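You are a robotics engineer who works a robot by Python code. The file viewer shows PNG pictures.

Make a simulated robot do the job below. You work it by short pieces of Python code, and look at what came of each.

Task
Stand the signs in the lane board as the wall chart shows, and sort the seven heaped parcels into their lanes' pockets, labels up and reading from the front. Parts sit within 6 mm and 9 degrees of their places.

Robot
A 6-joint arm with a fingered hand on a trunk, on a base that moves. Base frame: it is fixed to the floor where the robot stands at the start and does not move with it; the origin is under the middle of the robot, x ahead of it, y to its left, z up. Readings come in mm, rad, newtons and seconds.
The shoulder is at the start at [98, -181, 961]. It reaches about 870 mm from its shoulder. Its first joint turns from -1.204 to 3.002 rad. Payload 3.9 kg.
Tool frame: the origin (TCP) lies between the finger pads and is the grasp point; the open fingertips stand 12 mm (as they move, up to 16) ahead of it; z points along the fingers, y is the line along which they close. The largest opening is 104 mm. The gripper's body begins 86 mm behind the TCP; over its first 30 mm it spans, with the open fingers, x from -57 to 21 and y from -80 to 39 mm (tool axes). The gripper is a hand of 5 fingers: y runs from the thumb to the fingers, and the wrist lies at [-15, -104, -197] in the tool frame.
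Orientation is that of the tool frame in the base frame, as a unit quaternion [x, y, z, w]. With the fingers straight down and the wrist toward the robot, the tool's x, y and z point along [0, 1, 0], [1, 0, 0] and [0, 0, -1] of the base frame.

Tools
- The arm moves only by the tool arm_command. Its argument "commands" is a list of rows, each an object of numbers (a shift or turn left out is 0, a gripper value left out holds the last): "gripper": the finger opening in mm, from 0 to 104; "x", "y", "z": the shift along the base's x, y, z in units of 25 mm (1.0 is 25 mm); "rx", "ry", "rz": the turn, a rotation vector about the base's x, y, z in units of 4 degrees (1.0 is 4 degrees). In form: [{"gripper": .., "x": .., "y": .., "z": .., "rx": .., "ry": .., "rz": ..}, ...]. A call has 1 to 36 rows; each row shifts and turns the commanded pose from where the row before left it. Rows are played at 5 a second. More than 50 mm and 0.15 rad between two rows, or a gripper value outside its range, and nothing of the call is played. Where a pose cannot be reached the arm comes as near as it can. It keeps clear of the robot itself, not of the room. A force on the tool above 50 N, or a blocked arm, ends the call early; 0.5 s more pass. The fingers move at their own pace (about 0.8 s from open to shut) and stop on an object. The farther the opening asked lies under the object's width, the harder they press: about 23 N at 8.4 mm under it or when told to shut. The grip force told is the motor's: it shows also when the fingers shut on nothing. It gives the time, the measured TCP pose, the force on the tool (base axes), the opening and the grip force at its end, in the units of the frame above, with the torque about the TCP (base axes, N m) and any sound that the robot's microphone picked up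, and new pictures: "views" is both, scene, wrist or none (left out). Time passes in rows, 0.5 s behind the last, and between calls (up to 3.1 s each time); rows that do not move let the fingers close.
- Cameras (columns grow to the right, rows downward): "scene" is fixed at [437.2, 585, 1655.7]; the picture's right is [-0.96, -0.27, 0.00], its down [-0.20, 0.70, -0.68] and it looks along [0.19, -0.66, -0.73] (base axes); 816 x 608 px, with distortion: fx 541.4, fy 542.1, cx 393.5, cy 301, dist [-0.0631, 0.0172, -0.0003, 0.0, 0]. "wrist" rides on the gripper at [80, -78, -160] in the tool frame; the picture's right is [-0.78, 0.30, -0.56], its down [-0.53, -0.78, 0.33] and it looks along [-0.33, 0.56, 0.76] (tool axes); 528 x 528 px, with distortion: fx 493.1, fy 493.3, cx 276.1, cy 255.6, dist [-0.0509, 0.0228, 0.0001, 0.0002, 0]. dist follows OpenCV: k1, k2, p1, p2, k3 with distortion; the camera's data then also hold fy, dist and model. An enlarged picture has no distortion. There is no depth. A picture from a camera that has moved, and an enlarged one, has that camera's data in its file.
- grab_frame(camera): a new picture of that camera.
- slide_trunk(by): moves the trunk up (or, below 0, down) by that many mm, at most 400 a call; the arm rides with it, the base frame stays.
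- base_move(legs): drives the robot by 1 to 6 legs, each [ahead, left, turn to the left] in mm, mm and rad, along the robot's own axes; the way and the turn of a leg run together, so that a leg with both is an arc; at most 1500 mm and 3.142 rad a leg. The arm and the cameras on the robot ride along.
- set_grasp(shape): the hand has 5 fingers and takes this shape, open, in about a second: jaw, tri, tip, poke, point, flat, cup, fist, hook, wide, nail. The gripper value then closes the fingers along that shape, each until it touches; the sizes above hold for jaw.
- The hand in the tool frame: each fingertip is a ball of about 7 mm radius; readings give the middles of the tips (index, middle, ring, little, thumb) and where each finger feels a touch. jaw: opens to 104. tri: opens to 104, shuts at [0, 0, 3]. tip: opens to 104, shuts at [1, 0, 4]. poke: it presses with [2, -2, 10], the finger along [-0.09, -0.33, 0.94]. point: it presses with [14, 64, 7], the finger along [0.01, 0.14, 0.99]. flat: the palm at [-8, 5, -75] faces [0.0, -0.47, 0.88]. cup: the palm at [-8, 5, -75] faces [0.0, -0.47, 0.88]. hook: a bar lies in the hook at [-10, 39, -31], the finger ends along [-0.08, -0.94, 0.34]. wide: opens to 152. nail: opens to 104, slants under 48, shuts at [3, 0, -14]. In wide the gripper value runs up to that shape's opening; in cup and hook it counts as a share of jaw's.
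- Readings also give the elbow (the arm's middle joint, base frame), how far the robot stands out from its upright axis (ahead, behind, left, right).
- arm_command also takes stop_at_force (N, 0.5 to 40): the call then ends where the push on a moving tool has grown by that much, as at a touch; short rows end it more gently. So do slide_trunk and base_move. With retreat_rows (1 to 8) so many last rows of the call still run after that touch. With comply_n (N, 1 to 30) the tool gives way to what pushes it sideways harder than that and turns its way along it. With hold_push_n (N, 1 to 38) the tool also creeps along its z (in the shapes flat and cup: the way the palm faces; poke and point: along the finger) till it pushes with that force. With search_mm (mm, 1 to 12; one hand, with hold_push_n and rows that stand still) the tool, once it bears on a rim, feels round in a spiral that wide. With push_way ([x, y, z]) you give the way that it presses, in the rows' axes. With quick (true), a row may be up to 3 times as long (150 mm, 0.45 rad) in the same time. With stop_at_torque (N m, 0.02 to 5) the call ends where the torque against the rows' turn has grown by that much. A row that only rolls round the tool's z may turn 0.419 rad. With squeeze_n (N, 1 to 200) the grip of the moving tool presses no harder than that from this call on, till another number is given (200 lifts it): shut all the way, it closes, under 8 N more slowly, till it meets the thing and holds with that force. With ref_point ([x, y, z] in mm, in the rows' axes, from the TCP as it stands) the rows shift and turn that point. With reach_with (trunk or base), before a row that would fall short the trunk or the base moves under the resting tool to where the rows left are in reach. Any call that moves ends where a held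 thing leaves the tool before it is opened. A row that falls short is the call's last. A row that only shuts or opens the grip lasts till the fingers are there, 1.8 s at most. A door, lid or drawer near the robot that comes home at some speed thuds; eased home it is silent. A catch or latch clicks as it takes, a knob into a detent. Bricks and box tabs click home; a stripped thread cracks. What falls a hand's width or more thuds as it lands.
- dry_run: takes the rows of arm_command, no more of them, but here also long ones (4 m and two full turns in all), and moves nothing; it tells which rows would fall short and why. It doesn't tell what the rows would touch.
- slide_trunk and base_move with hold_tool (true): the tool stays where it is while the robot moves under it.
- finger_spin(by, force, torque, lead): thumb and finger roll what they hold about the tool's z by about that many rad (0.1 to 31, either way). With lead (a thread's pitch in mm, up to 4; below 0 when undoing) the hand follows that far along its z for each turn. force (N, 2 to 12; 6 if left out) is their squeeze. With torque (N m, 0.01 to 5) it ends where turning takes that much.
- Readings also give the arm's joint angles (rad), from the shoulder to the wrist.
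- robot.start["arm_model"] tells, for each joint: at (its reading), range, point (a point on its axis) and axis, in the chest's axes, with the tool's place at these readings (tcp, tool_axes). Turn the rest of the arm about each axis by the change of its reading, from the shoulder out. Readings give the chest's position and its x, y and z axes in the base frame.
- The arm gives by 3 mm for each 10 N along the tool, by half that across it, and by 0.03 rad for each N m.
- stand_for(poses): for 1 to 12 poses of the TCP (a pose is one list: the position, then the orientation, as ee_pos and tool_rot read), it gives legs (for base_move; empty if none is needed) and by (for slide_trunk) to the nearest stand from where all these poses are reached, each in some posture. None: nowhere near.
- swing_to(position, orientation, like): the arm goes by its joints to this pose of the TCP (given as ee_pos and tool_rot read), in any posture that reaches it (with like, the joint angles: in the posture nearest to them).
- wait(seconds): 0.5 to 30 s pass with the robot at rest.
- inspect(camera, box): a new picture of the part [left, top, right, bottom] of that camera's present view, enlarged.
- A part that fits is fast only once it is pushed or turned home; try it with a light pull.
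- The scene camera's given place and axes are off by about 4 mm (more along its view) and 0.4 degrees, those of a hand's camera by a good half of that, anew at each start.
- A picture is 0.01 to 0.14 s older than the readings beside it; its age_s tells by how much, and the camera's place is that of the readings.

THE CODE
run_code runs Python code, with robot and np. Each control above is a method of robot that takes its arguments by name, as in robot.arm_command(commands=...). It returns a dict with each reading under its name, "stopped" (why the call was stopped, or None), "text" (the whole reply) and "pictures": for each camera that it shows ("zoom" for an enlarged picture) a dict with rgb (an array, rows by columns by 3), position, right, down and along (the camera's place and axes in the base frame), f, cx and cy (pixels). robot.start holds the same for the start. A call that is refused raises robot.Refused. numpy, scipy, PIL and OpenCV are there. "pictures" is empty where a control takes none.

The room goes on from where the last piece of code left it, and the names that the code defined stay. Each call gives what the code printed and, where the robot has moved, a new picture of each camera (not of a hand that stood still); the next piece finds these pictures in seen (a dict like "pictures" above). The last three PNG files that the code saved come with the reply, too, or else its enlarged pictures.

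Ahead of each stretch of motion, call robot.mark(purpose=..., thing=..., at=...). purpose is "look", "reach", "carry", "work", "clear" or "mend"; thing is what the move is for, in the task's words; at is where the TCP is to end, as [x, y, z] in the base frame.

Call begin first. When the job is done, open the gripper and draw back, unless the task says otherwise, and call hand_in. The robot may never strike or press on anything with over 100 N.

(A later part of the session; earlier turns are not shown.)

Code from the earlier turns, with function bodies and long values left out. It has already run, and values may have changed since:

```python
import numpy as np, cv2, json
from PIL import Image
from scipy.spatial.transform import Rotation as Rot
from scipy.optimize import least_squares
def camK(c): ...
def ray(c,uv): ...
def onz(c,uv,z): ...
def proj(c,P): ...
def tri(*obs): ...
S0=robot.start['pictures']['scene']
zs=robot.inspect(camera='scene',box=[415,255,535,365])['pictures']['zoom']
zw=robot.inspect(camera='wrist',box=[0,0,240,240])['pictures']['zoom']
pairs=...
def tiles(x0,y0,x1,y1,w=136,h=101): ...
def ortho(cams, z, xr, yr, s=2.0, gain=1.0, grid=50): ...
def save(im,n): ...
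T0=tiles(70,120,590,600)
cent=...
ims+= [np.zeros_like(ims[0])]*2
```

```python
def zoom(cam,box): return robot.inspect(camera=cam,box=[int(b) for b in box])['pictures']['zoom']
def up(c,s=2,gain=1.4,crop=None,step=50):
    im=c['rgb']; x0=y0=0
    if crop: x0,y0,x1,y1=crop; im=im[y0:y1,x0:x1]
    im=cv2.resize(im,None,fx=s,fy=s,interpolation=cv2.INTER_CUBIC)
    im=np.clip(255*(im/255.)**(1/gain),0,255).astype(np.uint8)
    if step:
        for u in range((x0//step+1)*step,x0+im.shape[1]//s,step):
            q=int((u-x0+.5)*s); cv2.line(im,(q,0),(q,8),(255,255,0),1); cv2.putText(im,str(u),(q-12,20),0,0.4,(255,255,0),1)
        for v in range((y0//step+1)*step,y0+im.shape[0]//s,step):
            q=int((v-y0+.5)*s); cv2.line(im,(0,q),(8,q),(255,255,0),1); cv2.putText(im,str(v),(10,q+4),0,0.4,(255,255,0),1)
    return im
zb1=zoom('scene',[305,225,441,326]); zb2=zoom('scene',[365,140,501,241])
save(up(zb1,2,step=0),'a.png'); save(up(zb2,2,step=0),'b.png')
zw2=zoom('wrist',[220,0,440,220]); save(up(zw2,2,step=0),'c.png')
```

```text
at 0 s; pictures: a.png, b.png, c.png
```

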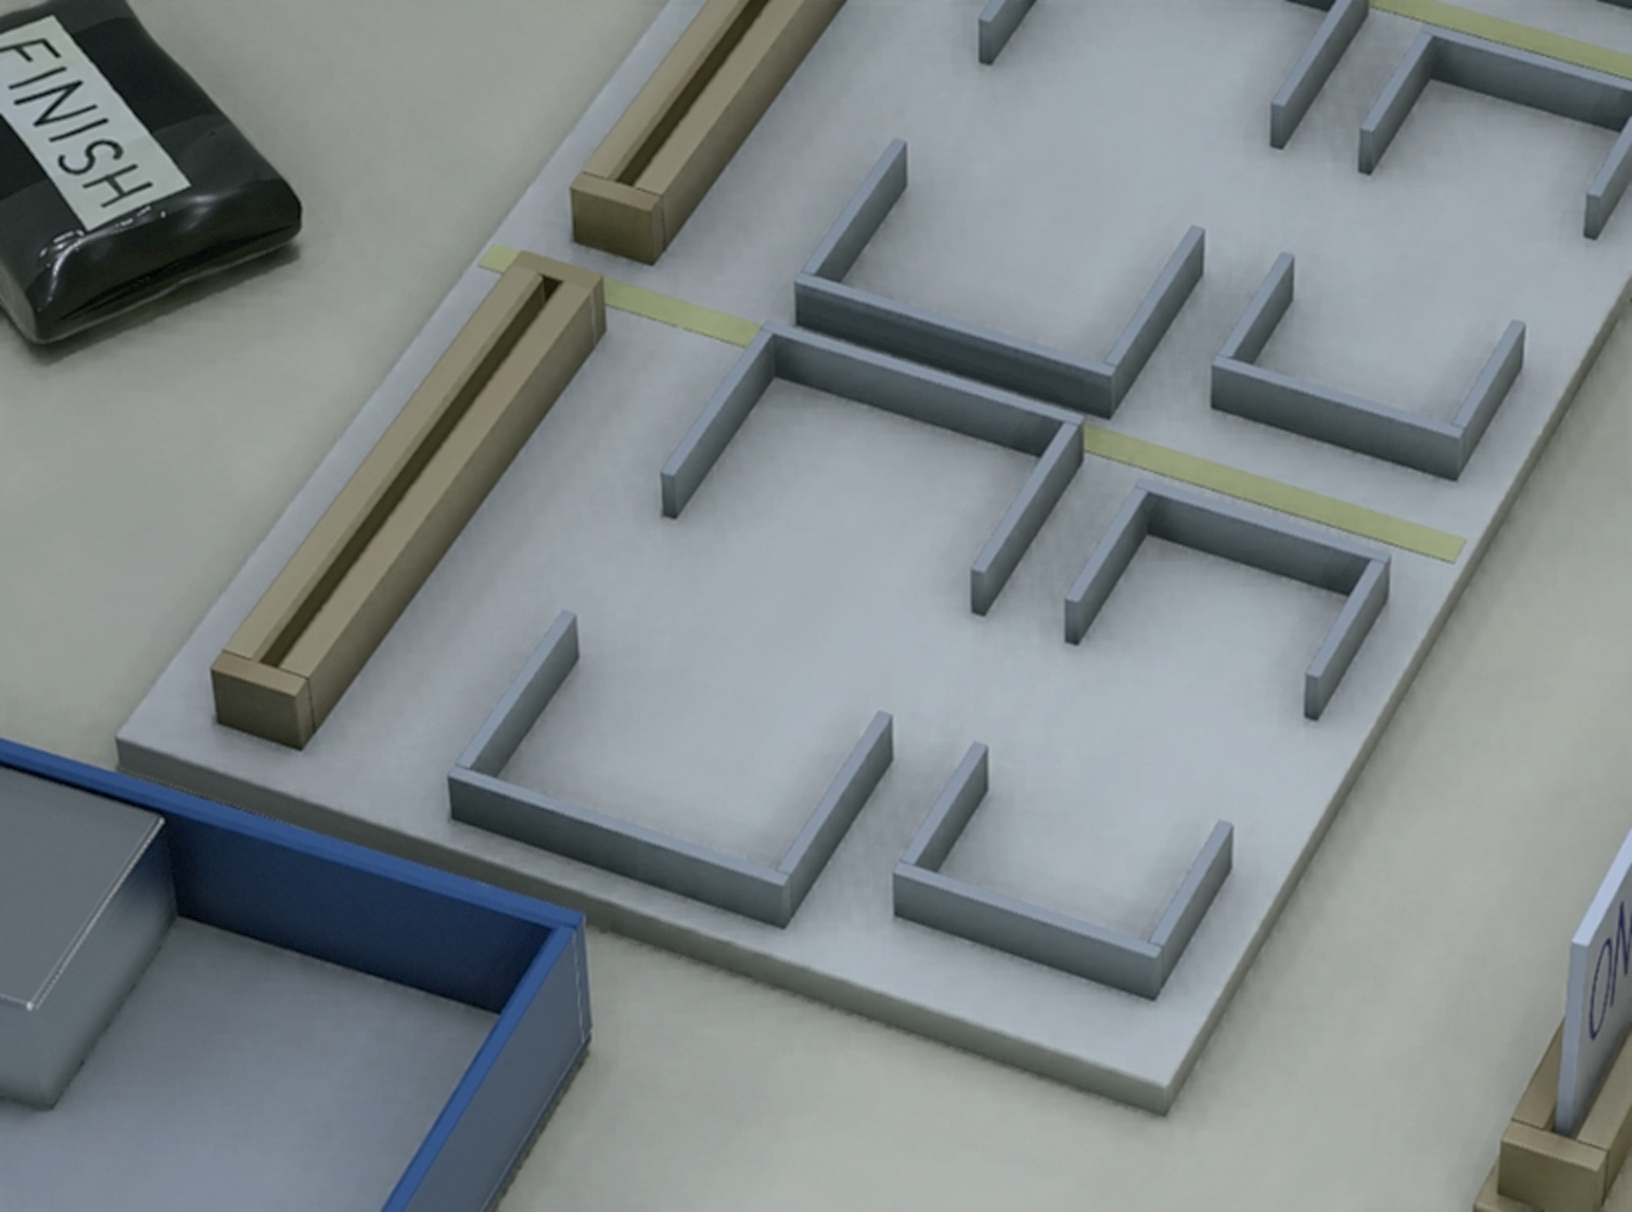

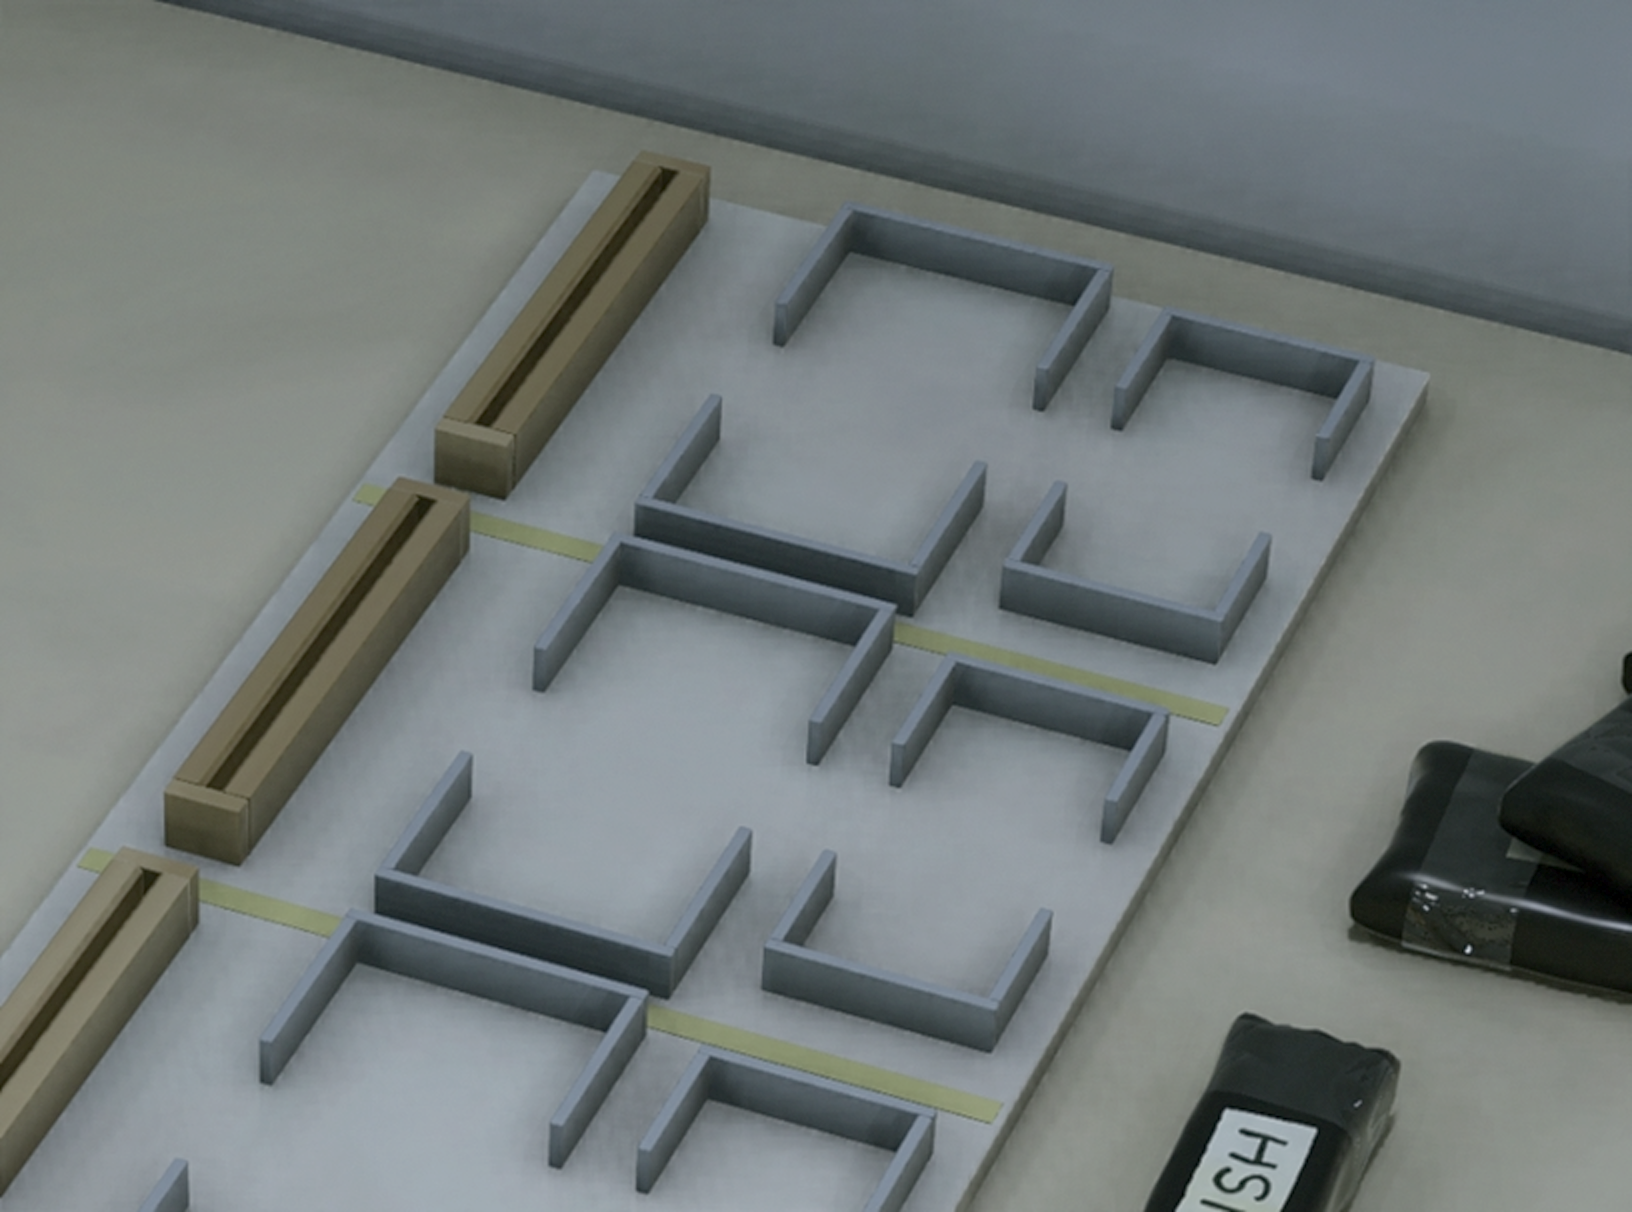

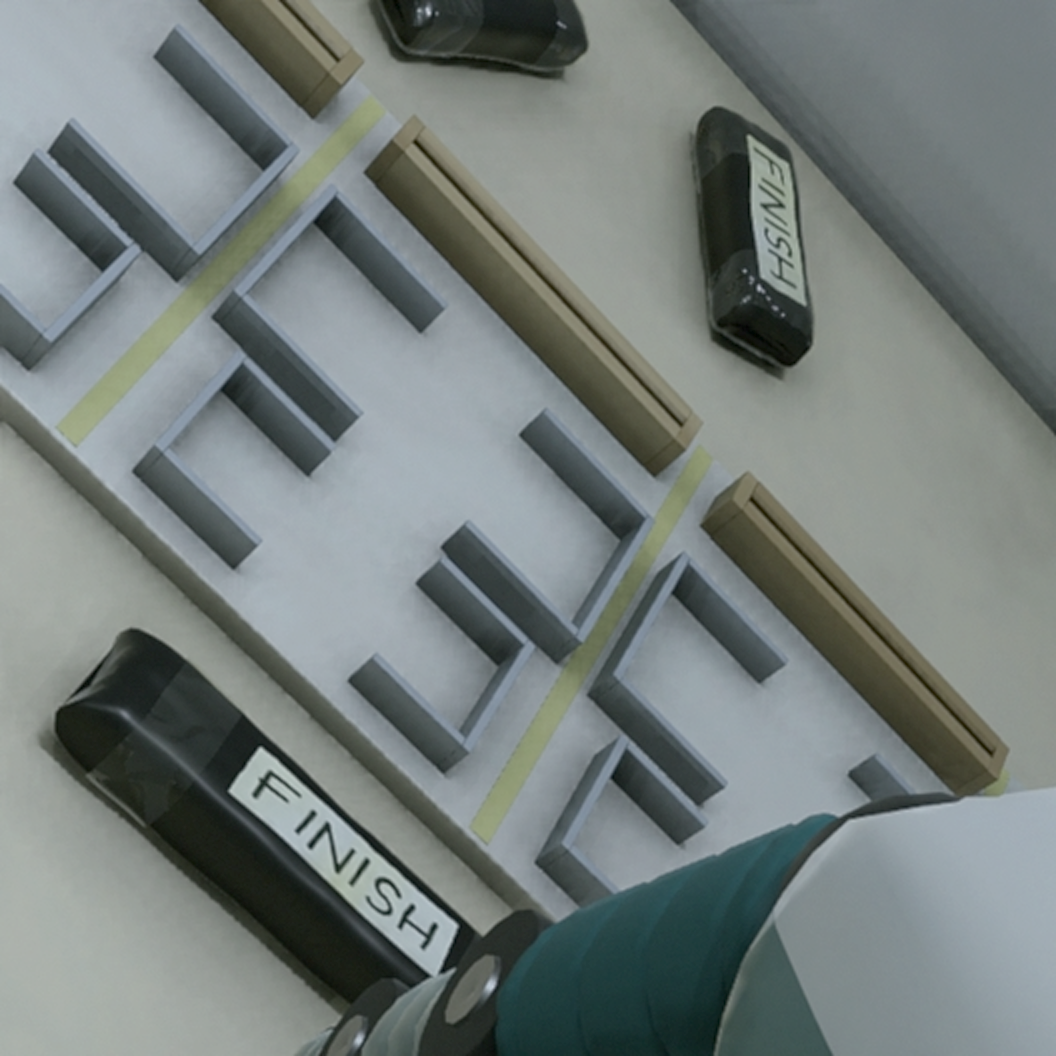

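```python
def corr(c,d,kind):
    # d: 6 numbers (mm, mrad) in the camera's own axes
    K,dd,R,p=camK(c); o=dict(c)
    o['position']=p+R.T@np.array(d[:3]); R2=Rot.from_rotvec(np.array(d[3:])*1e-3).as_matrix().T@R
    o['right'],o['down'],o['along']=R2; return o
BN=['bx','by','bz','yaw','pitch','D','W','T','uh','hl','hw','hh','uL','Ll','Lw','uS','Sl','Sw','wh','Lg','Sg']
B=dict(zip(BN,[685,-440,808,-7.8,145,104,290,8,85,64,9,14,22,67,34,-58,57,26,12,22,22]))
def bpt(B,u,v,w):
    a=np.radians(B['yaw']); c,s=np.cos(a),np.sin(a)
    return np.array([B['bx']+c*u-s*v,B['by']+s*u+c*v,B['bz']+w])
def feat(B,f):
    k=f[0]
    if k=='B': return bpt(B,f[2]*B['D'],f[1]*B['W'],0 if f[3] else -B['T'])
    v0=(1.5-f[1])*B['pitch']; sv,su,top=f[2:]
    if k=='H': return bpt(B,B['uh']+su*B['hw'],v0+sv*B['hl'],B['hh']*top)
    if k in'LS': return bpt(B,B['u'+k]+su*B[k+'w'],v0+sv*B[k+'l'],B['wh']*top)
    k=k.upper(); return bpt(B,B['u'+k]+su*B[k+'w'],v0+sv*B[k+'g'],B['wh']*top)
oa={('B',1,1,1):(117,737),('B',1,-1,1):(1168,1085),('B',1,-1,0):(1166,1113),('B',1,1,0):(119,768),
('H',0,1,1,1):(211,669),('H',0,1,-1,1):(297,697),('H',0,-1,1,1):(521,252),('H',0,-1,-1,1):(603,276),('H',0,1,1,0):(217,720),('H',0,1,-1,0):(302,748),
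('L',0,1,1,1):(448,775),('L',0,1,-1,1):(783,885),('L',0,1,1,0):(452,819),('L',0,1,-1,0):(784,927),('L',0,-1,1,1):(764,324),('L',0,-1,-1,1):(1083,417),
('l',0,1,1,1):(563,611),('l',0,1,-1,1):(892,716),('l',0,-1,1,1):(661,473),('l',0,-1,-1,1):(985,576),
('S',0,1,1,1):(893,872),('S',0,1,-1,1):(1156,957),('S',0,-1,1,1):(1140,483),('S',0,-1,-1,1):(1390,556),
('s',0,1,1,1):(974,742),('s',0,1,-1,1):(1233,825),('s',0,-1,1,1):(1065,600),('s',0,-1,-1,1):(1317,680),
('H',1,1,1,1):(570,188),('H',1,1,-1,1):(652,211),('L',1,1,1,1):(794,283),('L',1,1,-1,1):(1110,375),('S',1,1,1,1):(1212,364),('S',1,1,-1,1):(1458,438)}
ob={('B',-1,1,1):(596,170),('B',-1,-1,1):(1429,374),('H',3,1,1,1):(434,430),('H',3,1,-1,1):(507,447),('H',3,-1,1,1):(642,151),('H',3,-1,-1,1):(710,167),
('L',3,1,1,1):(635,505),('L',3,1,-1,1):(913,574),('L',3,-1,1,1):(846,203),('L',3,-1,-1,1):(1113,267),('S',3,1,1,1):(1001,569),('S',3,1,-1,1):(1216,621),('S',3,-1,1,1):(1166,310),('S',3,-1,-1,1):(1374,360),
('H',2,1,1,1):(164,793),('H',2,1,-1,1):(241,812),('H',2,-1,1,1):(398,478),('H',2,-1,-1,1):(469,495),('L',2,1,1,1):(375,879),('L',2,1,-1,1):(668,958),('L',2,-1,1,1):(615,535),('L',2,-1,-1,1):(896,604),
('S',2,1,1,1):(762,947),('S',2,1,-1,1):(992,1008),('S',2,-1,1,1):(947,656),('S',2,-1,-1,1):(1168,713)}
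oc={('H',1,1,1,1):(416,116),('H',1,-1,1,1):(704,425),('L',1,1,1,1):(332,186),('L',1,1,-1,1):(232,292),('L',1,-1,1,1):(652,519),('L',1,-1,-1,1):(577,645),
('S',1,1,1,1):(241,352),('S',1,1,-1,1):(154,448),('S',1,-1,1,1):(533,647),('S',1,-1,-1,1):(468,752),('H',2,1,1,1):(751,473),('H',2,-1,1,1):(1009,748),
('L',2,1,1,1):(683,553),('L',2,1,-1,1):(607,677),('S',2,1,1,1):(621,736),('S',2,1,-1,1):(556,845),('H',0,-1,1,1):(364,62),('L',0,-1,1,1):(298,149),('L',0,-1,-1,1):(197,259),('S',0,-1,1,1):(141,248),('S',0,-1,-1,1):(50,343)}
def res(x):
    B=dict(zip(BN,x[:len(BN)])); ds=x[-12:-6]; dw=x[-6:]; r=[]
    for c,o,d in((zb1,oa,ds),(zb2,ob,ds),(zw2,oc,dw)):
        cc=corr(c,d,0); r.append((proj(cc,np.array([feat(B,f) for f in o]))-(np.array(list(o.values()))/2-.25)).ravel()/0.8)
    r.append(ds/np.array([4,4,7,7,7,7])); r.append(dw/np.array([2.5,2.5,3,4.5,4.5,4.5]))
    return np.concatenate(r)
sol=least_squares(res,np.r_[[B[k] for k in BN],np.zeros(12)],loss='soft_l1')
B=dict(zip(BN,sol.x)); DS=sol.x[-12:-6]; DW=sol.x[-6:]
print({k:round(v,2) for k,v in B.items()}); print(DS,DW, np.sqrt(np.mean(sol.fun**2)))
print(np.sqrt(np.diag(np.linalg.inv(sol.jac.T@sol.jac))))
for k,(a,b) in pairs.items(): print(k,*tri((corr(zs,DS,0),a),(corr(zw,DW,0),b)))
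```

```text
{'bx': np.float64(672.66), 'by': np.float64(-429.49), 'bz': np.float64(810.06), 'yaw': np.float64(-8.4), 'pitch': np.float64(143.84), 'D': np.float64(103.66), 'W': np.float64(287.68), 'T': np.float64(7.89), 'uh': np.float64(79.7), 'hl': np.float64(61.63), 'hw': np.float64(8.74), 'hh': np.float64(14.21), 'uL': np.float64(5.44), 'Ll': np.float64(65.62), 'Lw': np.float64(33.01), 'uS': np.float64(-68.82), 'Sl': np.float64(54.54), 'Sw': np.float64(25.06), 'wh': np.float64(10.89), 'Lg': np.float64(19.98), 'Sg': np.float64(19.82)}
[ 0.8  2.6  0.2 -7.2  6.   2.7] [ 0.9 -0.3 -0.   1.4 -2.4  1.5] 0.8970195905541245
[4.4 3.8 4.3 0.2 1.  0.8 2.  0.6 0.6 0.4 0.1 0.3 0.2 0.5 0.2 0.5 0.4 0.2 0.3 0.3 0.2 3.6 3.5 6.  1.3 2.8 3.  2.5 2.5 2.8 3.  2.6 3.1]
EXC top -y [ 388.7 -217.7  868.2] [1.0, 1.0]
EXC top +y [ 404.5 -107.8  868.2] [0.1, 0.1]
FIN top -y [ 434.6 -224.3  868.7] [1.0, 1.0]
FIN top+y [ 450.5 -114.9  868.2] [0.1, 0.1]
WAI -y [ 480.7 -230.8  868.9] [0.7, 0.7]
WAI +y [ 496.5 -121.7  868.5] [0.1, 0.1]
ONP -y [ 526.8 -238.4  868. ] [0.5, 0.5]
rack corner [ 375.5 -225.3  805.7] [0.2, 0.2]
at 0 s; pictures: none, as the robot has not moved
```

```python
ZT=B['bz']-B['T']
from scipy.spatial import ConvexHull
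def zoom_at(cam,P,half,d=None):
    base=S0 if cam=='scene' else robot.grab_frame(camera='wrist')['pictures']['wrist']
    d=(DS if cam=='scene' else DW) if d is None else d
    u,v=proj(corr(base,d,0),P); Wd,Hd=(816,608) if cam=='scene' else (528,528)
    hw,hh=(half,int(half*608/816)) if cam=='scene' else (half,half)
    l=int(np.clip(u-hw,0,Wd-2*hw)); t=int(np.clip(v-hh,0,Hd-2*hh))
    return zoom(cam,[l,t,l+2*hw,t+2*hh])
sph=np.array([[np.cos(a)*np.cos(b),np.sin(a)*np.cos(b),np.sin(b)] for a in np.linspace(0,2*np.pi,24,endpoint=False) for b in np.linspace(-np.pi/2,np.pi/2,13)])
def rbox(x,y,yaw,L,Wd,H,r,z0):
    pts=np.sign(np.round(sph,6)+1e-9)*np.array([L/2-r,Wd/2-r,H/2-r])+sph*r
    return Rot.from_euler('z',yaw,degrees=True).apply(pts)+[x,y,z0+H/2]
def sil(c,P,thr=0.45):
    g=cv2.GaussianBlur(c['rgb'].astype(np.float32).mean(2),(0,0),1)
    u,v=proj(c,P); 
    bg=np.percentile(g,60); m=(g<bg*thr).astype(np.uint8)
    cs,_=cv2.findContours(m,cv2.RETR_EXTERNAL,cv2.CHAIN_APPROX_NONE)
    cs=[k for k in cs if cv2.contourArea(k)>800]
    k=max(cs,key=lambda k:cv2.pointPolygonTest(k,(float(u),float(v)),True))
    return k[:,0,:].astype(float)
def hull_d(pts2,q):
    h=ConvexHull(pts2).equations; return (q@h[:,:2].T+h[:,2]).max(1)
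singles={'s1':(888,-305,-50),'s2':(890,-437,20),'s3':(527,-380,-96),'s4':(458,-8,-78),'s5':(595,222,-50),'s6':(490,215,-98),'s7':(760,213,-12)}
out=[];SF={}
for k,(x,y,a) in singles.items():
    c=corr(zoom_at('scene',[x,y,812],68),DS,0); obs=[(c,sil(c,[x,y,812]))]
    if k=='s2':
        c=corr(zoom_at('wrist',[x,y,812],45),DW,0); obs.append((c,sil(c,[x,y,812])))
    def f(p):
        P=rbox(*p,4,ZT); return np.concatenate([hull_d(proj(c,P),q[::4])*np.linalg.norm(c['position']-[x,y,812])/c['f'] for c,q in obs]+[[(p[5]-22)/3]])
    s=least_squares(f,[x,y,a,100,40,22],loss='soft_l1',f_scale=0.7); SF[k]=s.x; print(k,s.x,np.std(s.fun).round(2))
    for c,q in obs:
        im=up(c,1,1.6,step=0); pp=proj(c,rbox(*s.x,4,ZT)); cv2.polylines(im,[pp[ConvexHull(pp).vertices].round().astype(np.int32)],True,(255,0,0),1)
        u,v=proj(c,[s.x[0],s.x[1],812]).astype(int); im=np.pad(im,((300,300),(300,300),(0,0))); out.append(im[v+300-240:v+300+240,u+300-220:u+300+220])
save(np.vstack([np.hstack(out[:4]),np.hstack(out[4:])]),'fit.png')
```

```text
s1 [ 881.2 -302.9  -40.8   80.6   58.5   19.2] 0.34
s2 [ 886.4 -435.1   20.4   94.2   37.2   15.1] 5.52
s3 [ 521.5 -372.9  -97.6  142.9   33.6   20.5] 1.06
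s4 [453.1  -2.2 -77.4  85.5  44.5  14.7] 0.63
s5 [594.4 225.1 -49.5 120.6  53.2   8.3] 0.51
s6 [ 488.2  219.8 -100.1  119.6   32.6   12.9] 0.64
s7 [757.8 216.6 -14.7 105.6  35.3  15.2] 0.37
at 0 s; pictures: fit.png
```

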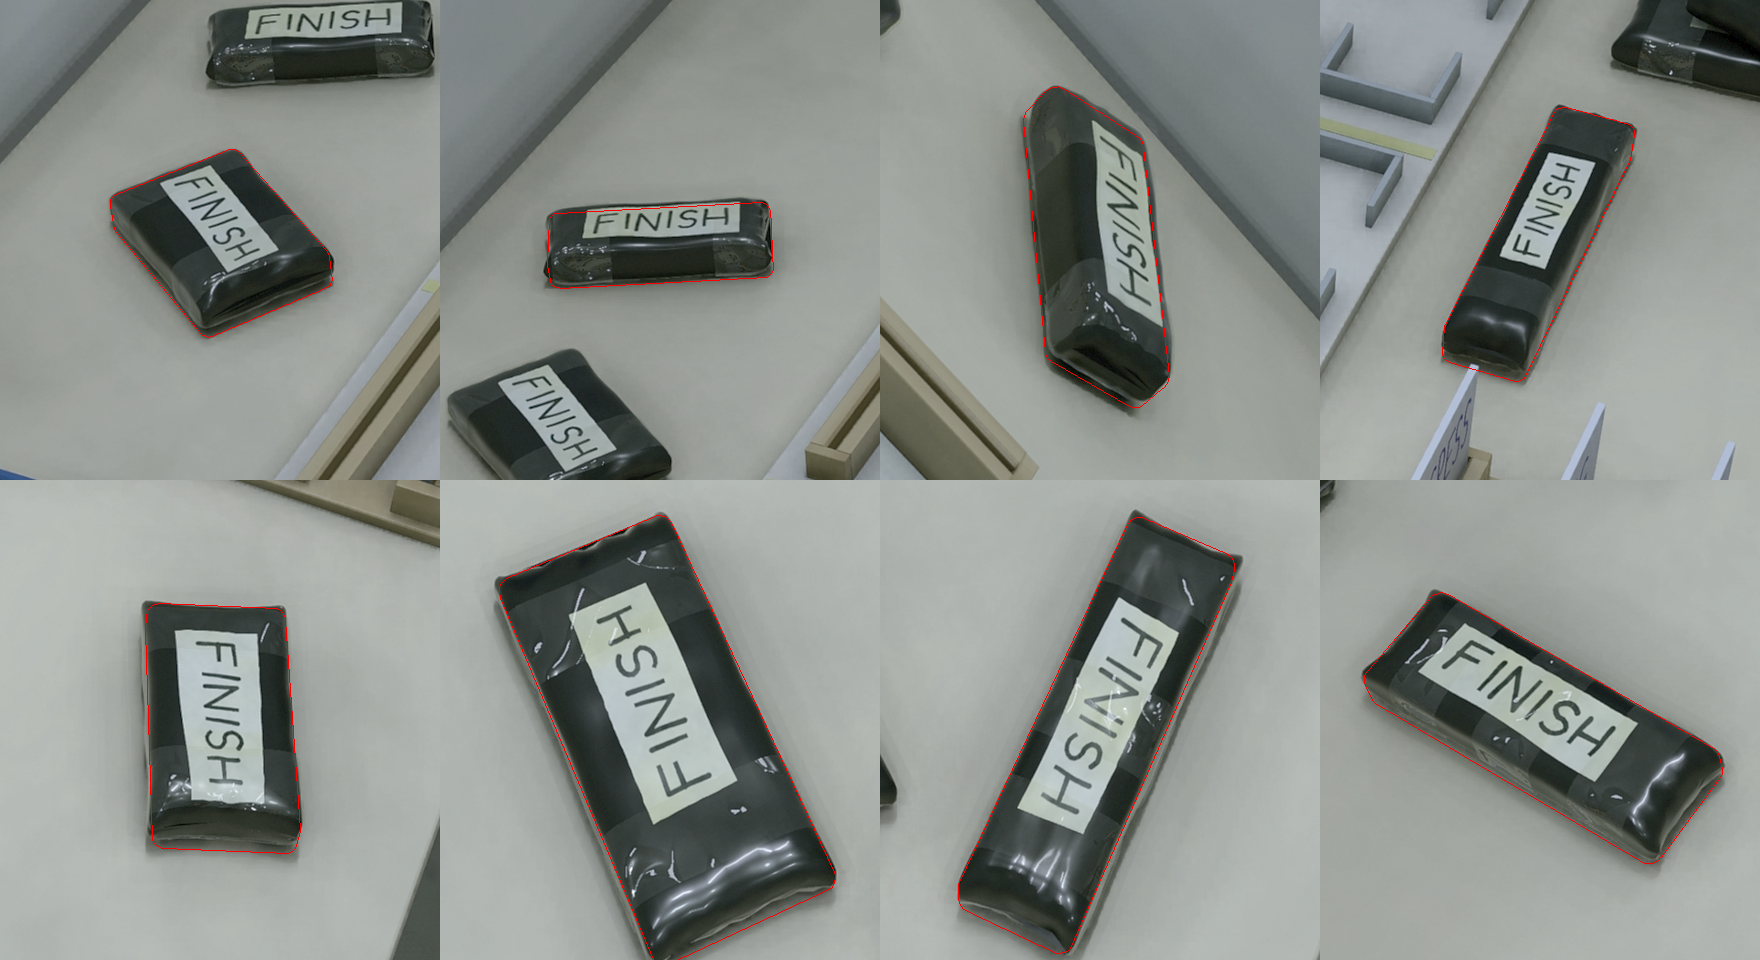

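```python
def tob(P):
    a=np.radians(B['yaw']); c,s=np.cos(a),np.sin(a); d=np.array(P,float)-[B['bx'],B['by'],B['bz']]
    return np.stack([c*d[...,0]+s*d[...,1],-s*d[...,0]+c*d[...,1],d[...,2]],-1)
Sc=corr(S0,DS,0)
for n,uv in {'tab back-right':(358,136),'tab front-right':(577,187),'tab back-left':(75,447),'front edge':(430,600)}.items():
    P=onz(Sc,uv,ZT); print(n,P,tob(P))
zz=zoom('scene',[490,300,626,401]); save(up(zz,1,2),'a.png')
zz2=zoom('scene',[575,40,785,260]); save(up(zz2,2,1.5),'b.png')
zz3=zoom('scene',[300,80,436,181]); save(up(zz3,1,1.6),'c.png')
AM=robot.start['arm_model']
def fk_chest(q):
    pts=np.array(AM['point'],float); ax=np.array(AM['axis'],float); R=np.eye(3); t=np.zeros(3); J=[]
    for i in range(7):
        J.append(R@pts[i]+t)
        if i==2: continue
        Ri=Rot.from_rotvec(ax[i]/np.linalg.norm(ax[i])*(q[i]-AM['at'][i])).as_matrix()
        t=R@(pts[i]-Ri@pts[i])+t; R=R@Ri
    return R@np.array(AM['tcp'])+t,R@np.array(AM['tool_axes']).T,np.array(J)
r=robot.start; Rc=np.array(r['chest axes']).T; pc=np.array(r['chest position'])
p,R,J=fk_chest(r['joint angles']); print(Rc@p+pc); print(J@Rc.T+pc)
```

```text
tab back-right [ 922.9 -790.4  802.2] [ 300.3 -320.5   -7.9]
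tab front-right [ 277.  -704.8  802.2] [-351.2 -330.2   -7.9]
tab back-left [1085.9  311.5  802.2] [300.5 793.4  -7.9]
front edge [436.8 377.4 802.2] [-351.2  763.8   -7.9]
[ 216.9 -301.  1052.7]
[[  98.1 -111.8  961.1]
 [  98.2 -181.5  961. ]
 [  67.  -275.1  972.2]
 [   4.  -493.4 1026.2]
 [  44.9 -469.5 1116. ]
 [ 112.1 -315.1 1249.8]
 [ 145.3 -315.3 1205.9]]
at 0 s; pictures: a.png, b.png, c.png
```

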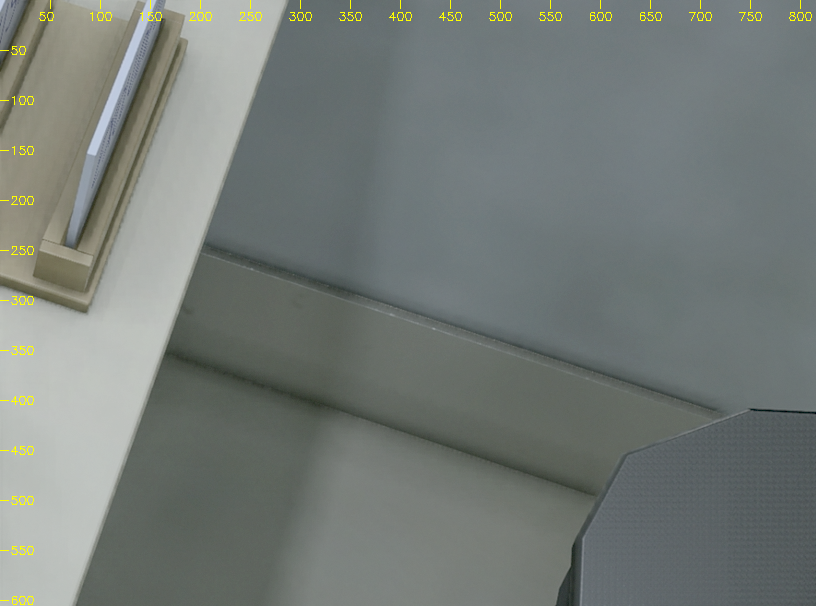

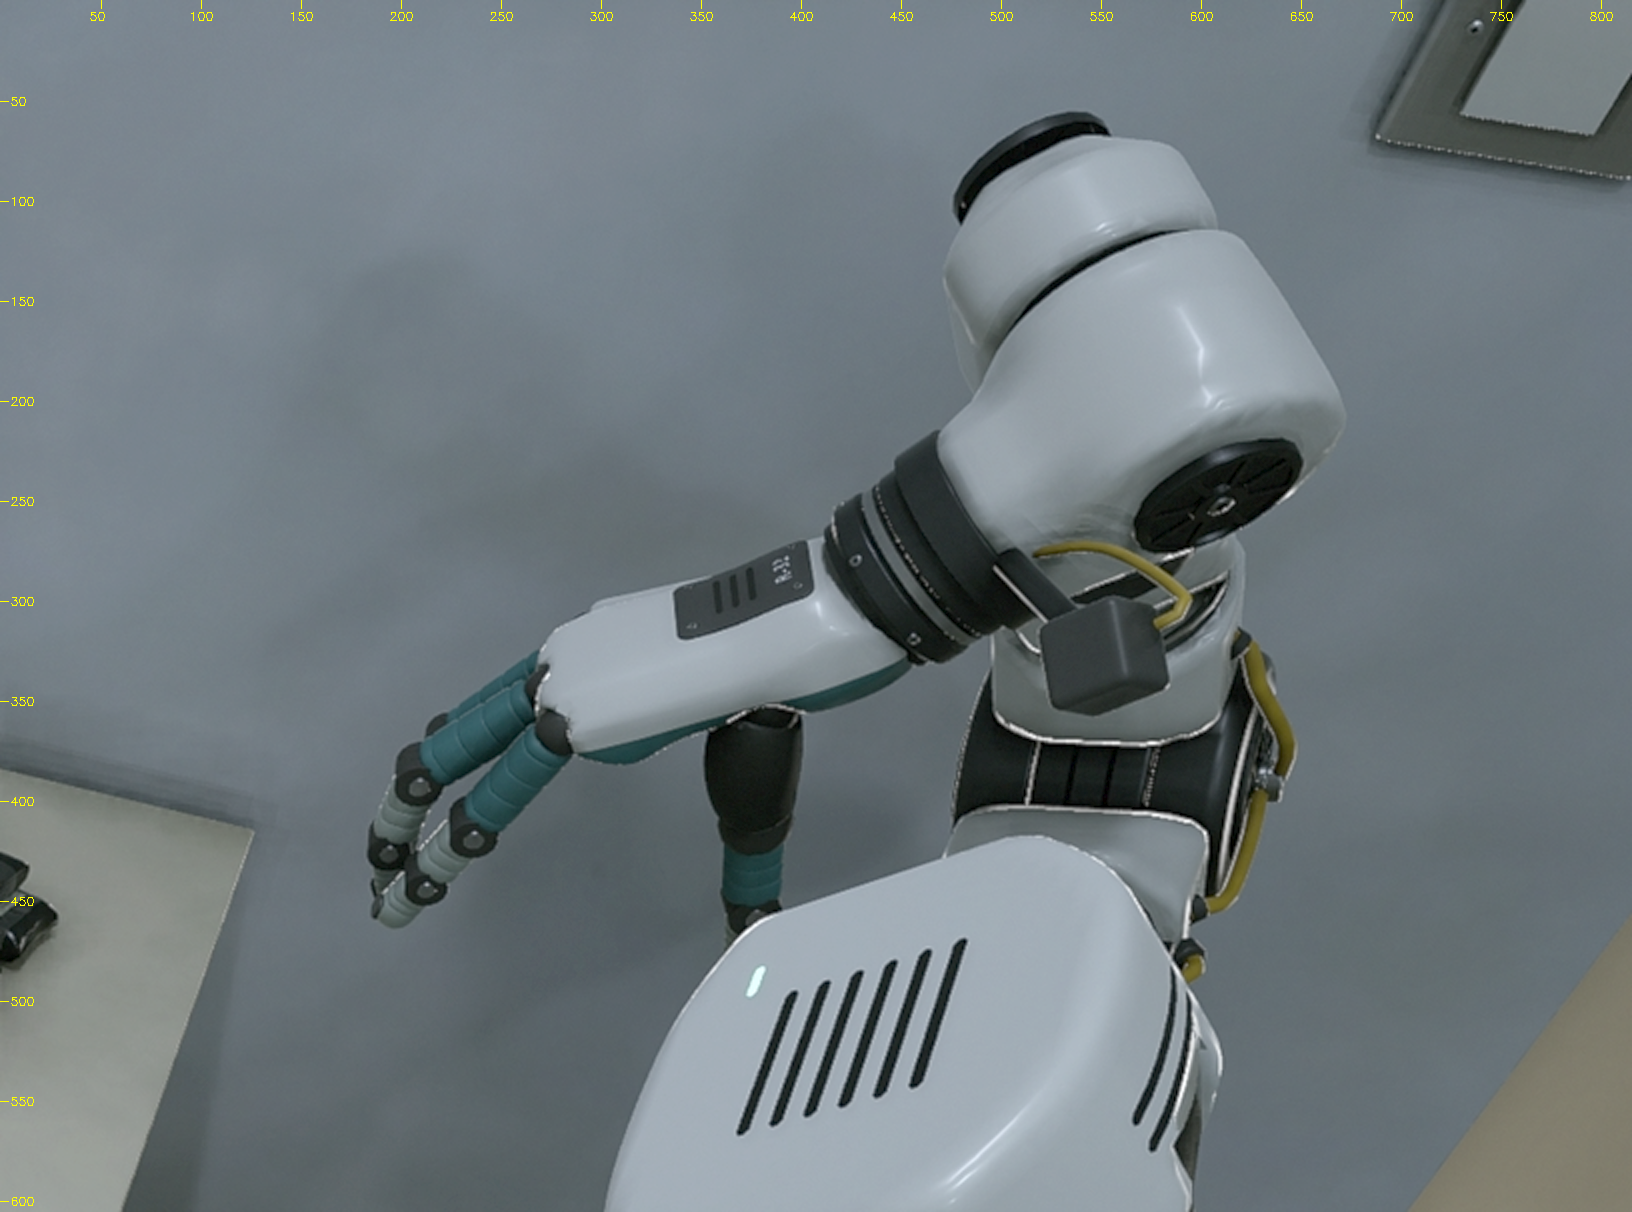

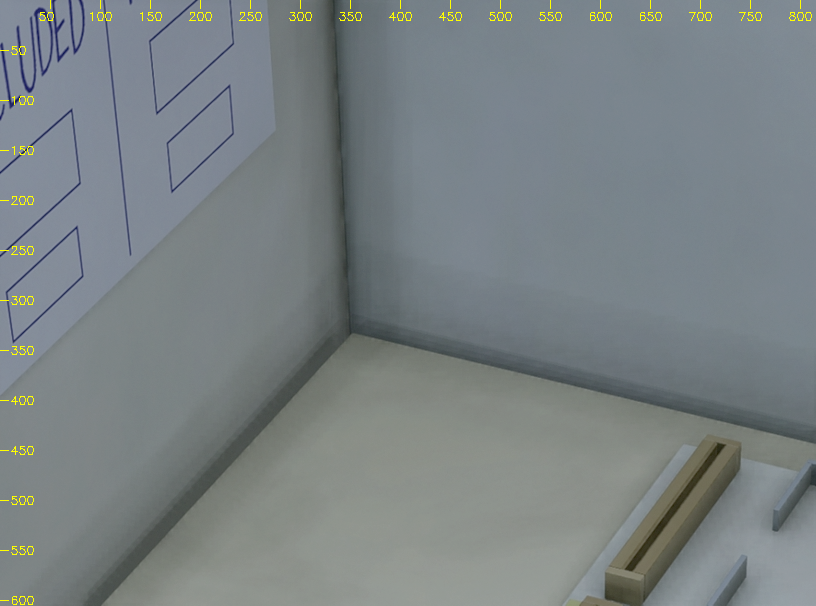

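```python
c=corr(zz,DS,0)
for uv in[(165,350),(598,495)]: P=onz(c,uv,0); print('floor line',P,tob(P))
YAW=B['yaw']
R0=np.array([[0,1,0],[1,0,0],[0,0,-1.]]).T
def Rz(a): return Rot.from_euler('z',a,degrees=True).as_matrix()
def Rax(ax,a): ax=np.array(ax,float); return Rot.from_rotvec(ax/np.linalg.norm(ax)*np.radians(a)).as_matrix()
def quat(R): return Rot.from_matrix(R).as_quat()
def pose(p,R): return [float(v) for v in list(p)+list(quat(R))]
Rb=Rz(YAW)@R0
slots=[bpt(B,B['uh'],(1.5-i)*B['pitch'],45) for i in range(4)]
rack=[np.array([396.6+46*i,-162.7-6.8*i,855]) for i in range(4)]
print(slots)
print(robot.stand_for(poses=[pose(p,Rb) for p in slots+rack])['text'])
print(robot.stand_for(poses=[pose(p,Rb) for p in slots+rack+[s+[0,0,70] for s in slots+rack]])['text'])
print(robot.stand_for(poses=[pose([915,125,835],Rz(-20)@R0)])['text'])
print(robot.stand_for(poses=[pose([905,90,812],Rz(90)@R0)])['text'])
print(robot.stand_for(poses=[pose([905,90,812],Rz(-90)@R0)])['text'])
```

```text
floor line [ 302.  -722.5    0. ] [-323.9 -344.  -810.1]
floor line [  30.  -682.3    0. ] [-598.8 -344.  -810.1]
[array([ 783. , -227.7,  855.1]), array([ 762. , -370. ,  855.1]), array([ 741. , -512.3,  855.1]), array([ 720. , -654.6,  855.1])]
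legs: None
by: None
Traceback (most recent call last):
  File "code12", line 15, in <module>
    print(robot.stand_for(poses=[pose(p,Rb) for p in slots+rack+[s+[0,0,70] for s in slots+rack]])['text'])
          ~~~~~~~~~~~~~~~^^^^^^^^^^^^^^^^^^^^^^^^^^^^^^^^^^^^^^^^^^^^^^^^^^^^^^^^^^^^^^^^^^^^^^^^^
Refused: poses must be a list of 1 to 12 entries
at 0 s; pictures: scene, wrist
```

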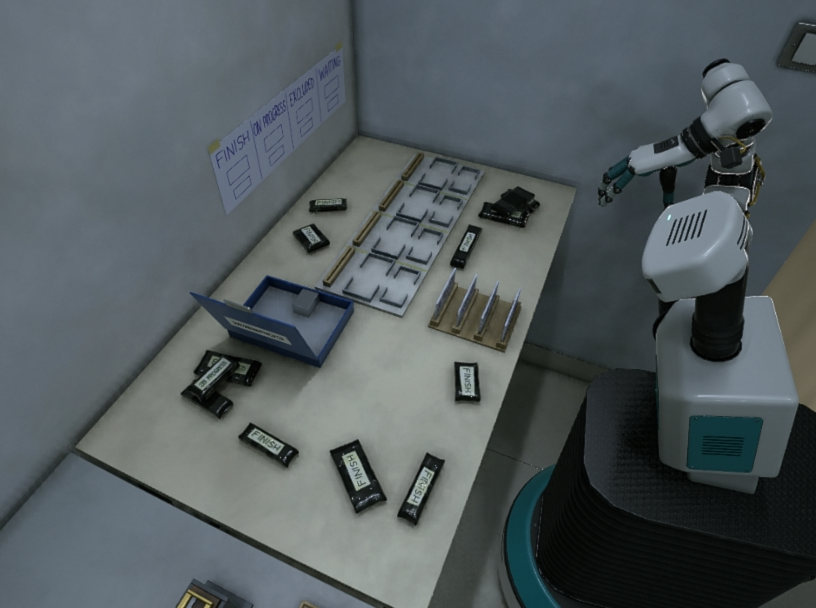

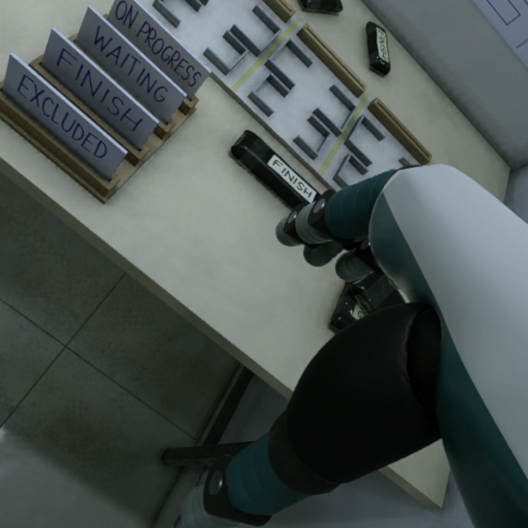

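```python
print(robot.stand_for(poses=[pose(p,Rb) for p in slots])['text'])
print(robot.stand_for(poses=[pose(p,Rb) for p in slots[:3]+rack])['text'])
print(robot.stand_for(poses=[pose(p,Rb) for p in slots[3:]+rack[2:3]])['text'])
print(robot.stand_for(poses=[pose([915,125,835],Rz(-20)@R0)])['text'])
print(robot.stand_for(poses=[pose([905,90,812],Rz(90)@R0)])['text'])
print(robot.stand_for(poses=[pose([905,90,812],Rz(-90)@R0)])['text'])
RNG=np.array(AM['range']); IDX=[0,1,3,4,5,6]
CH0=(np.array(r['chest position'])-[r['robot x, y, heading'][0],r['robot x, y, heading'][1],0],np.array(r['chest axes']).T)
_pts=np.array(AM['point'],float); _ax=np.array(AM['axis'],float); _ax[2]=[1,0,0]; _ax/=np.linalg.norm(_ax,axis=1,keepdims=True)
def _rod(a,t):
    K=np.array([[0,-a[2],a[1]],[a[2],0,-a[0]],[-a[1],a[0],0]]); return np.eye(3)+np.sin(t)*K+(1-np.cos(t))*K@K
_TA=np.array(AM['tool_axes']).T; _U,_,_V=np.linalg.svd(_TA); _TA=_U@_V
def fkj(q):
    R=np.eye(3); t=np.zeros(3); J=[];A=[]
    for i in range(7):
        J.append(R@_pts[i]+t); A.append(R@_ax[i])
        if i==2: continue
        Ri=_rod(_ax[i],q[i]-AM['at'][i]); t=R@(_pts[i]-Ri@_pts[i])+t; R=R@Ri
    return R@np.array(AM['tcp'])+t,R@_TA,np.array(J),np.array(A)
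def chest(base,ch=None):
    ch=ch or CH0; Rr=Rz(base[2]); return Rr@ch[0]+[base[0],base[1],0],Rr@ch[1]
def ik(p,R,base,q0,ch=None,n=60):
    pc,Rc=chest(base,ch); pt=Rc.T@(np.array(p,float)-pc); Rt=Rc.T@R; q=np.array(q0,float)
    for it in range(n):
        a,Ra,J,A=fkj(q); e=np.r_[(pt-a)/200,Rot.from_matrix(Rt@Ra.T).as_rotvec()]
        if np.linalg.norm(e)<1e-3: break
        Jm=np.r_[np.cross(A[IDX],a-J[IDX]).T/200,A[IDX].T]
        dq=Jm.T@np.linalg.solve(Jm@Jm.T+0.003*np.eye(6),e); m=np.abs(dq).max()
        if m>.3: dq*=.3/m
        q[IDX]+=dq; q=np.clip(q,RNG[:,0],RNG[:,1])
    return q,np.linalg.norm(e)*200,J@Rc.T+pc
def track(P,base,q0,ch=None,verbose=True,names=None,steps=6):
    q=np.array(q0,float); pc,Rc=chest(base,ch); a,Ra,_,_=fkj(q); p0=Rc@a+pc; Rp=Rc@Ra; out=[]
    for n,(p,R) in enumerate(P):
        rv=Rot.from_matrix(R@Rp.T).as_rotvec(); worst=0; ev=1e9
        for s in np.linspace(0,1,steps+1)[1:]:
            q,e,J=ik(p0+(np.array(p)-p0)*s,Rot.from_rotvec(rv*s).as_matrix()@Rp,base,q,ch,n=25); worst=max(worst,e); ev=min(ev,tob(J[3])[1])
        p0=np.array(p,float); Rp=R; mg=np.minimum(q-RNG[:,0],RNG[:,1]-q)[IDX]
        out.append((worst,mg.min(),ev,J[3].copy(),q.copy()))
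        if verbose: print((names[n] if names else n),'err %.0f/%.0f'%(e,worst),'q',np.array2string(q,precision=2),'margin %.2f'%mg.min(),'elbow',J[3].round(),'wallgap %.0f'%(ev+355))
    return out
Q0=r['joint angles']
for base in[(0,0,0),(50,-80,0),(50,-100,15),(60,-120,-8)]:
    print(base); track([(p+[0,0,dz],Rb) for p,dz in[(rack[0],70),(rack[0],0),(rack[3],0),(slots[0],50),(slots[1],50),(slots[2],50),(slots[3],50),(slots[3],0)]],base,Q0)
```

```text
legs: [[150.0, -75.0, 0.0]]
by: 0.0
legs: None
by: None
legs: [[0.0, -300.0, 0.0], [0.0, 0.0, 0.524]]
by: 300.0
legs: [[225.0, 150.0, 0.0]]
by: 0.0
legs: [[225.0, 75.0, 0.0], [0.0, 0.0, 0.524]]
by: 0.0
legs: [[225.0, 0.0, 0.0], [0.0, 0.0, 1.047]]
by: 0.0
(0, 0, 0)
0 err 75/75 q [ 0.61  2.57  0.    2.39 -0.75  0.48 -2.43] margin 0.00 elbow [  54. -364. 1236.] wallgap 197
1 err 99/99 q [ 0.44  2.57  0.    2.47 -1.08  0.25 -2.04] margin 0.00 elbow [ 102. -364. 1240.] wallgap 330
2 err 76/95 q [ 0.06  2.57  0.    2.04 -0.94  0.25 -2.26] margin 0.00 elbow [ 206. -364. 1219.] wallgap 339
3 err 187/187 q [-0.48  2.57  0.    1.09 -0.2   0.58 -3.  ] margin 0.00 elbow [ 323. -364. 1128.] wallgap 354
4 err 111/171 q [-0.55  2.57  0.    0.83 -0.15  0.74 -3.  ] margin 0.00 elbow [ 334. -364. 1112.] wallgap 369
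5 err 141/141 q [-0.87  2.5   0.    0.2   0.12  1.07 -3.  ] margin 0.00 elbow [ 358. -382. 1025.] wallgap 356
6 err 199/199 q [-0.77  2.37  0.    0.33  0.17  1.04 -3.  ] margin 0.00 elbow [ 338. -412.  993.] wallgap 323
7 err 202/208 q [-0.87  2.36  0.    0.33  0.25  0.98 -3.  ] margin 0.00 elbow [ 338. -415.  969.] wallgap 316
(50, -80, 0)
0 err 170/170 q [ 0.9   2.57  0.    2.51 -0.07  0.45 -2.92] margin 0.00 elbow [  29. -444. 1213.] wallgap 134
1 err 190/190 q [ 0.68  2.57  0.    2.51 -0.44  0.17 -2.53] margin 0.00 elbow [  85. -444. 1233.] wallgap 247
2 err 138/175 q [ 0.2   2.57  0.    2.27 -0.44  0.09 -2.54] margin 0.00 elbow [ 219. -444. 1231.] wallgap 258
3 err 199/199 q [-0.33  2.57  0.    1.42 -0.24  0.42 -2.84] margin 0.00 elbow [ 345. -444. 1160.] wallgap 278
4 err 84/178 q [-0.31  2.57  0.    1.29 -0.37  0.54 -3.  ] margin 0.00 elbow [ 341. -444. 1164.] wallgap 292
5 err 78/78 q [-0.33  2.48  0.    1.08 -0.37  0.68 -3.  ] margin 0.00 elbow [ 335. -467. 1147.] wallgap 269
6 err 165/165 q [-0.64  2.34  0.    0.46 -0.03  1.01 -3.  ] margin 0.00 elbow [ 357. -502. 1063.] wallgap 237
7 err 171/171 q [-0.64  2.3   0.    0.62 -0.03  0.85 -3.  ] margin 0.00 elbow [ 349. -510. 1060.] wallgap 228
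(50, -100, 15)
0 err 126/126 q [ 0.96  2.57  0.    2.51 -0.54  0.65 -2.35] margin 0.00 elbow [ 108. -462. 1205.] wallgap 140
1 err 158/158 q [ 0.77  2.57  0.    2.51 -0.87  0.42 -1.96] margin 0.00 elbow [ 156. -449. 1226.] wallgap 243
2 err 90/140 q [ 0.28  2.57  0.    2.29 -1.19  0.39 -1.76] margin 0.00 elbow [ 285. -414. 1236.] wallgap 272
3 err 65/70 q [-0.21  2.57  0.    1.39 -0.71  0.6  -2.57] margin 0.00 elbow [ 405. -382. 1182.] wallgap 322
4 err 0/43 q [-0.05  2.37  0.    1.37 -0.97  0.71 -2.74] margin 0.19 elbow [ 368. -444. 1169.] wallgap 296
5 err 13/13 q [ 0.12  2.04  0.    1.18 -1.1   0.89 -3.  ] margin 0.00 elbow [ 330. -521. 1101.] wallgap 215
6 err 124/124 q [-0.02  1.94  0.    0.69 -0.79  1.01 -3.  ] margin 0.00 elbow [ 341. -532. 1063.] wallgap 199
7 err 117/122 q [-0.    1.86  0.    0.78 -0.87  0.92 -3.  ] margin 0.00 elbow [ 333. -543. 1040.] wallgap 193
(60, -120, -8)
0 err 280/280 q [ 0.84  2.57  0.    2.5   0.48  0.83 -3.  ] margin 0.00 elbow [   1. -480. 1219.] wallgap 108
1 err 313/313 q [ 0.69  2.57  0.    2.51  0.57  0.4  -3.  ] margin 0.00 elbow [  42. -485. 1232.] wallgap 207
2 err 323/323 q [ 0.15  2.57  0.    2.28  0.76  0.37 -3.  ] margin 0.00 elbow [ 190. -506. 1227.] wallgap 208
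3 err 320/321 q [-0.31  2.57  0.    1.62  0.3   0.25 -3.  ] margin 0.00 elbow [ 298. -521. 1163.] wallgap 209
4 err 197/294 q [-0.33  2.57  0.    1.42 -0.07  0.41 -3.  ] margin 0.00 elbow [ 301. -522. 1160.] wallgap 209
5 err 127/182 q [-0.38  2.57  0.    1.18 -0.16  0.59 -3.  ] margin 0.00 elbow [ 311. -523. 1150.] wallgap 209
6 err 147/147 q [-0.55  2.53  0.    0.76 -0.03  0.83 -3.  ] margin 0.00 elbow [ 335. -535. 1108.] wallgap 201
7 err 155/155 q [-0.59  2.51  0.    0.86 -0.01  0.7  -3.  ] margin 0.00 elbow [ 335. -542. 1097.] wallgap 195
at 0 s; pictures: scene, wrist
```

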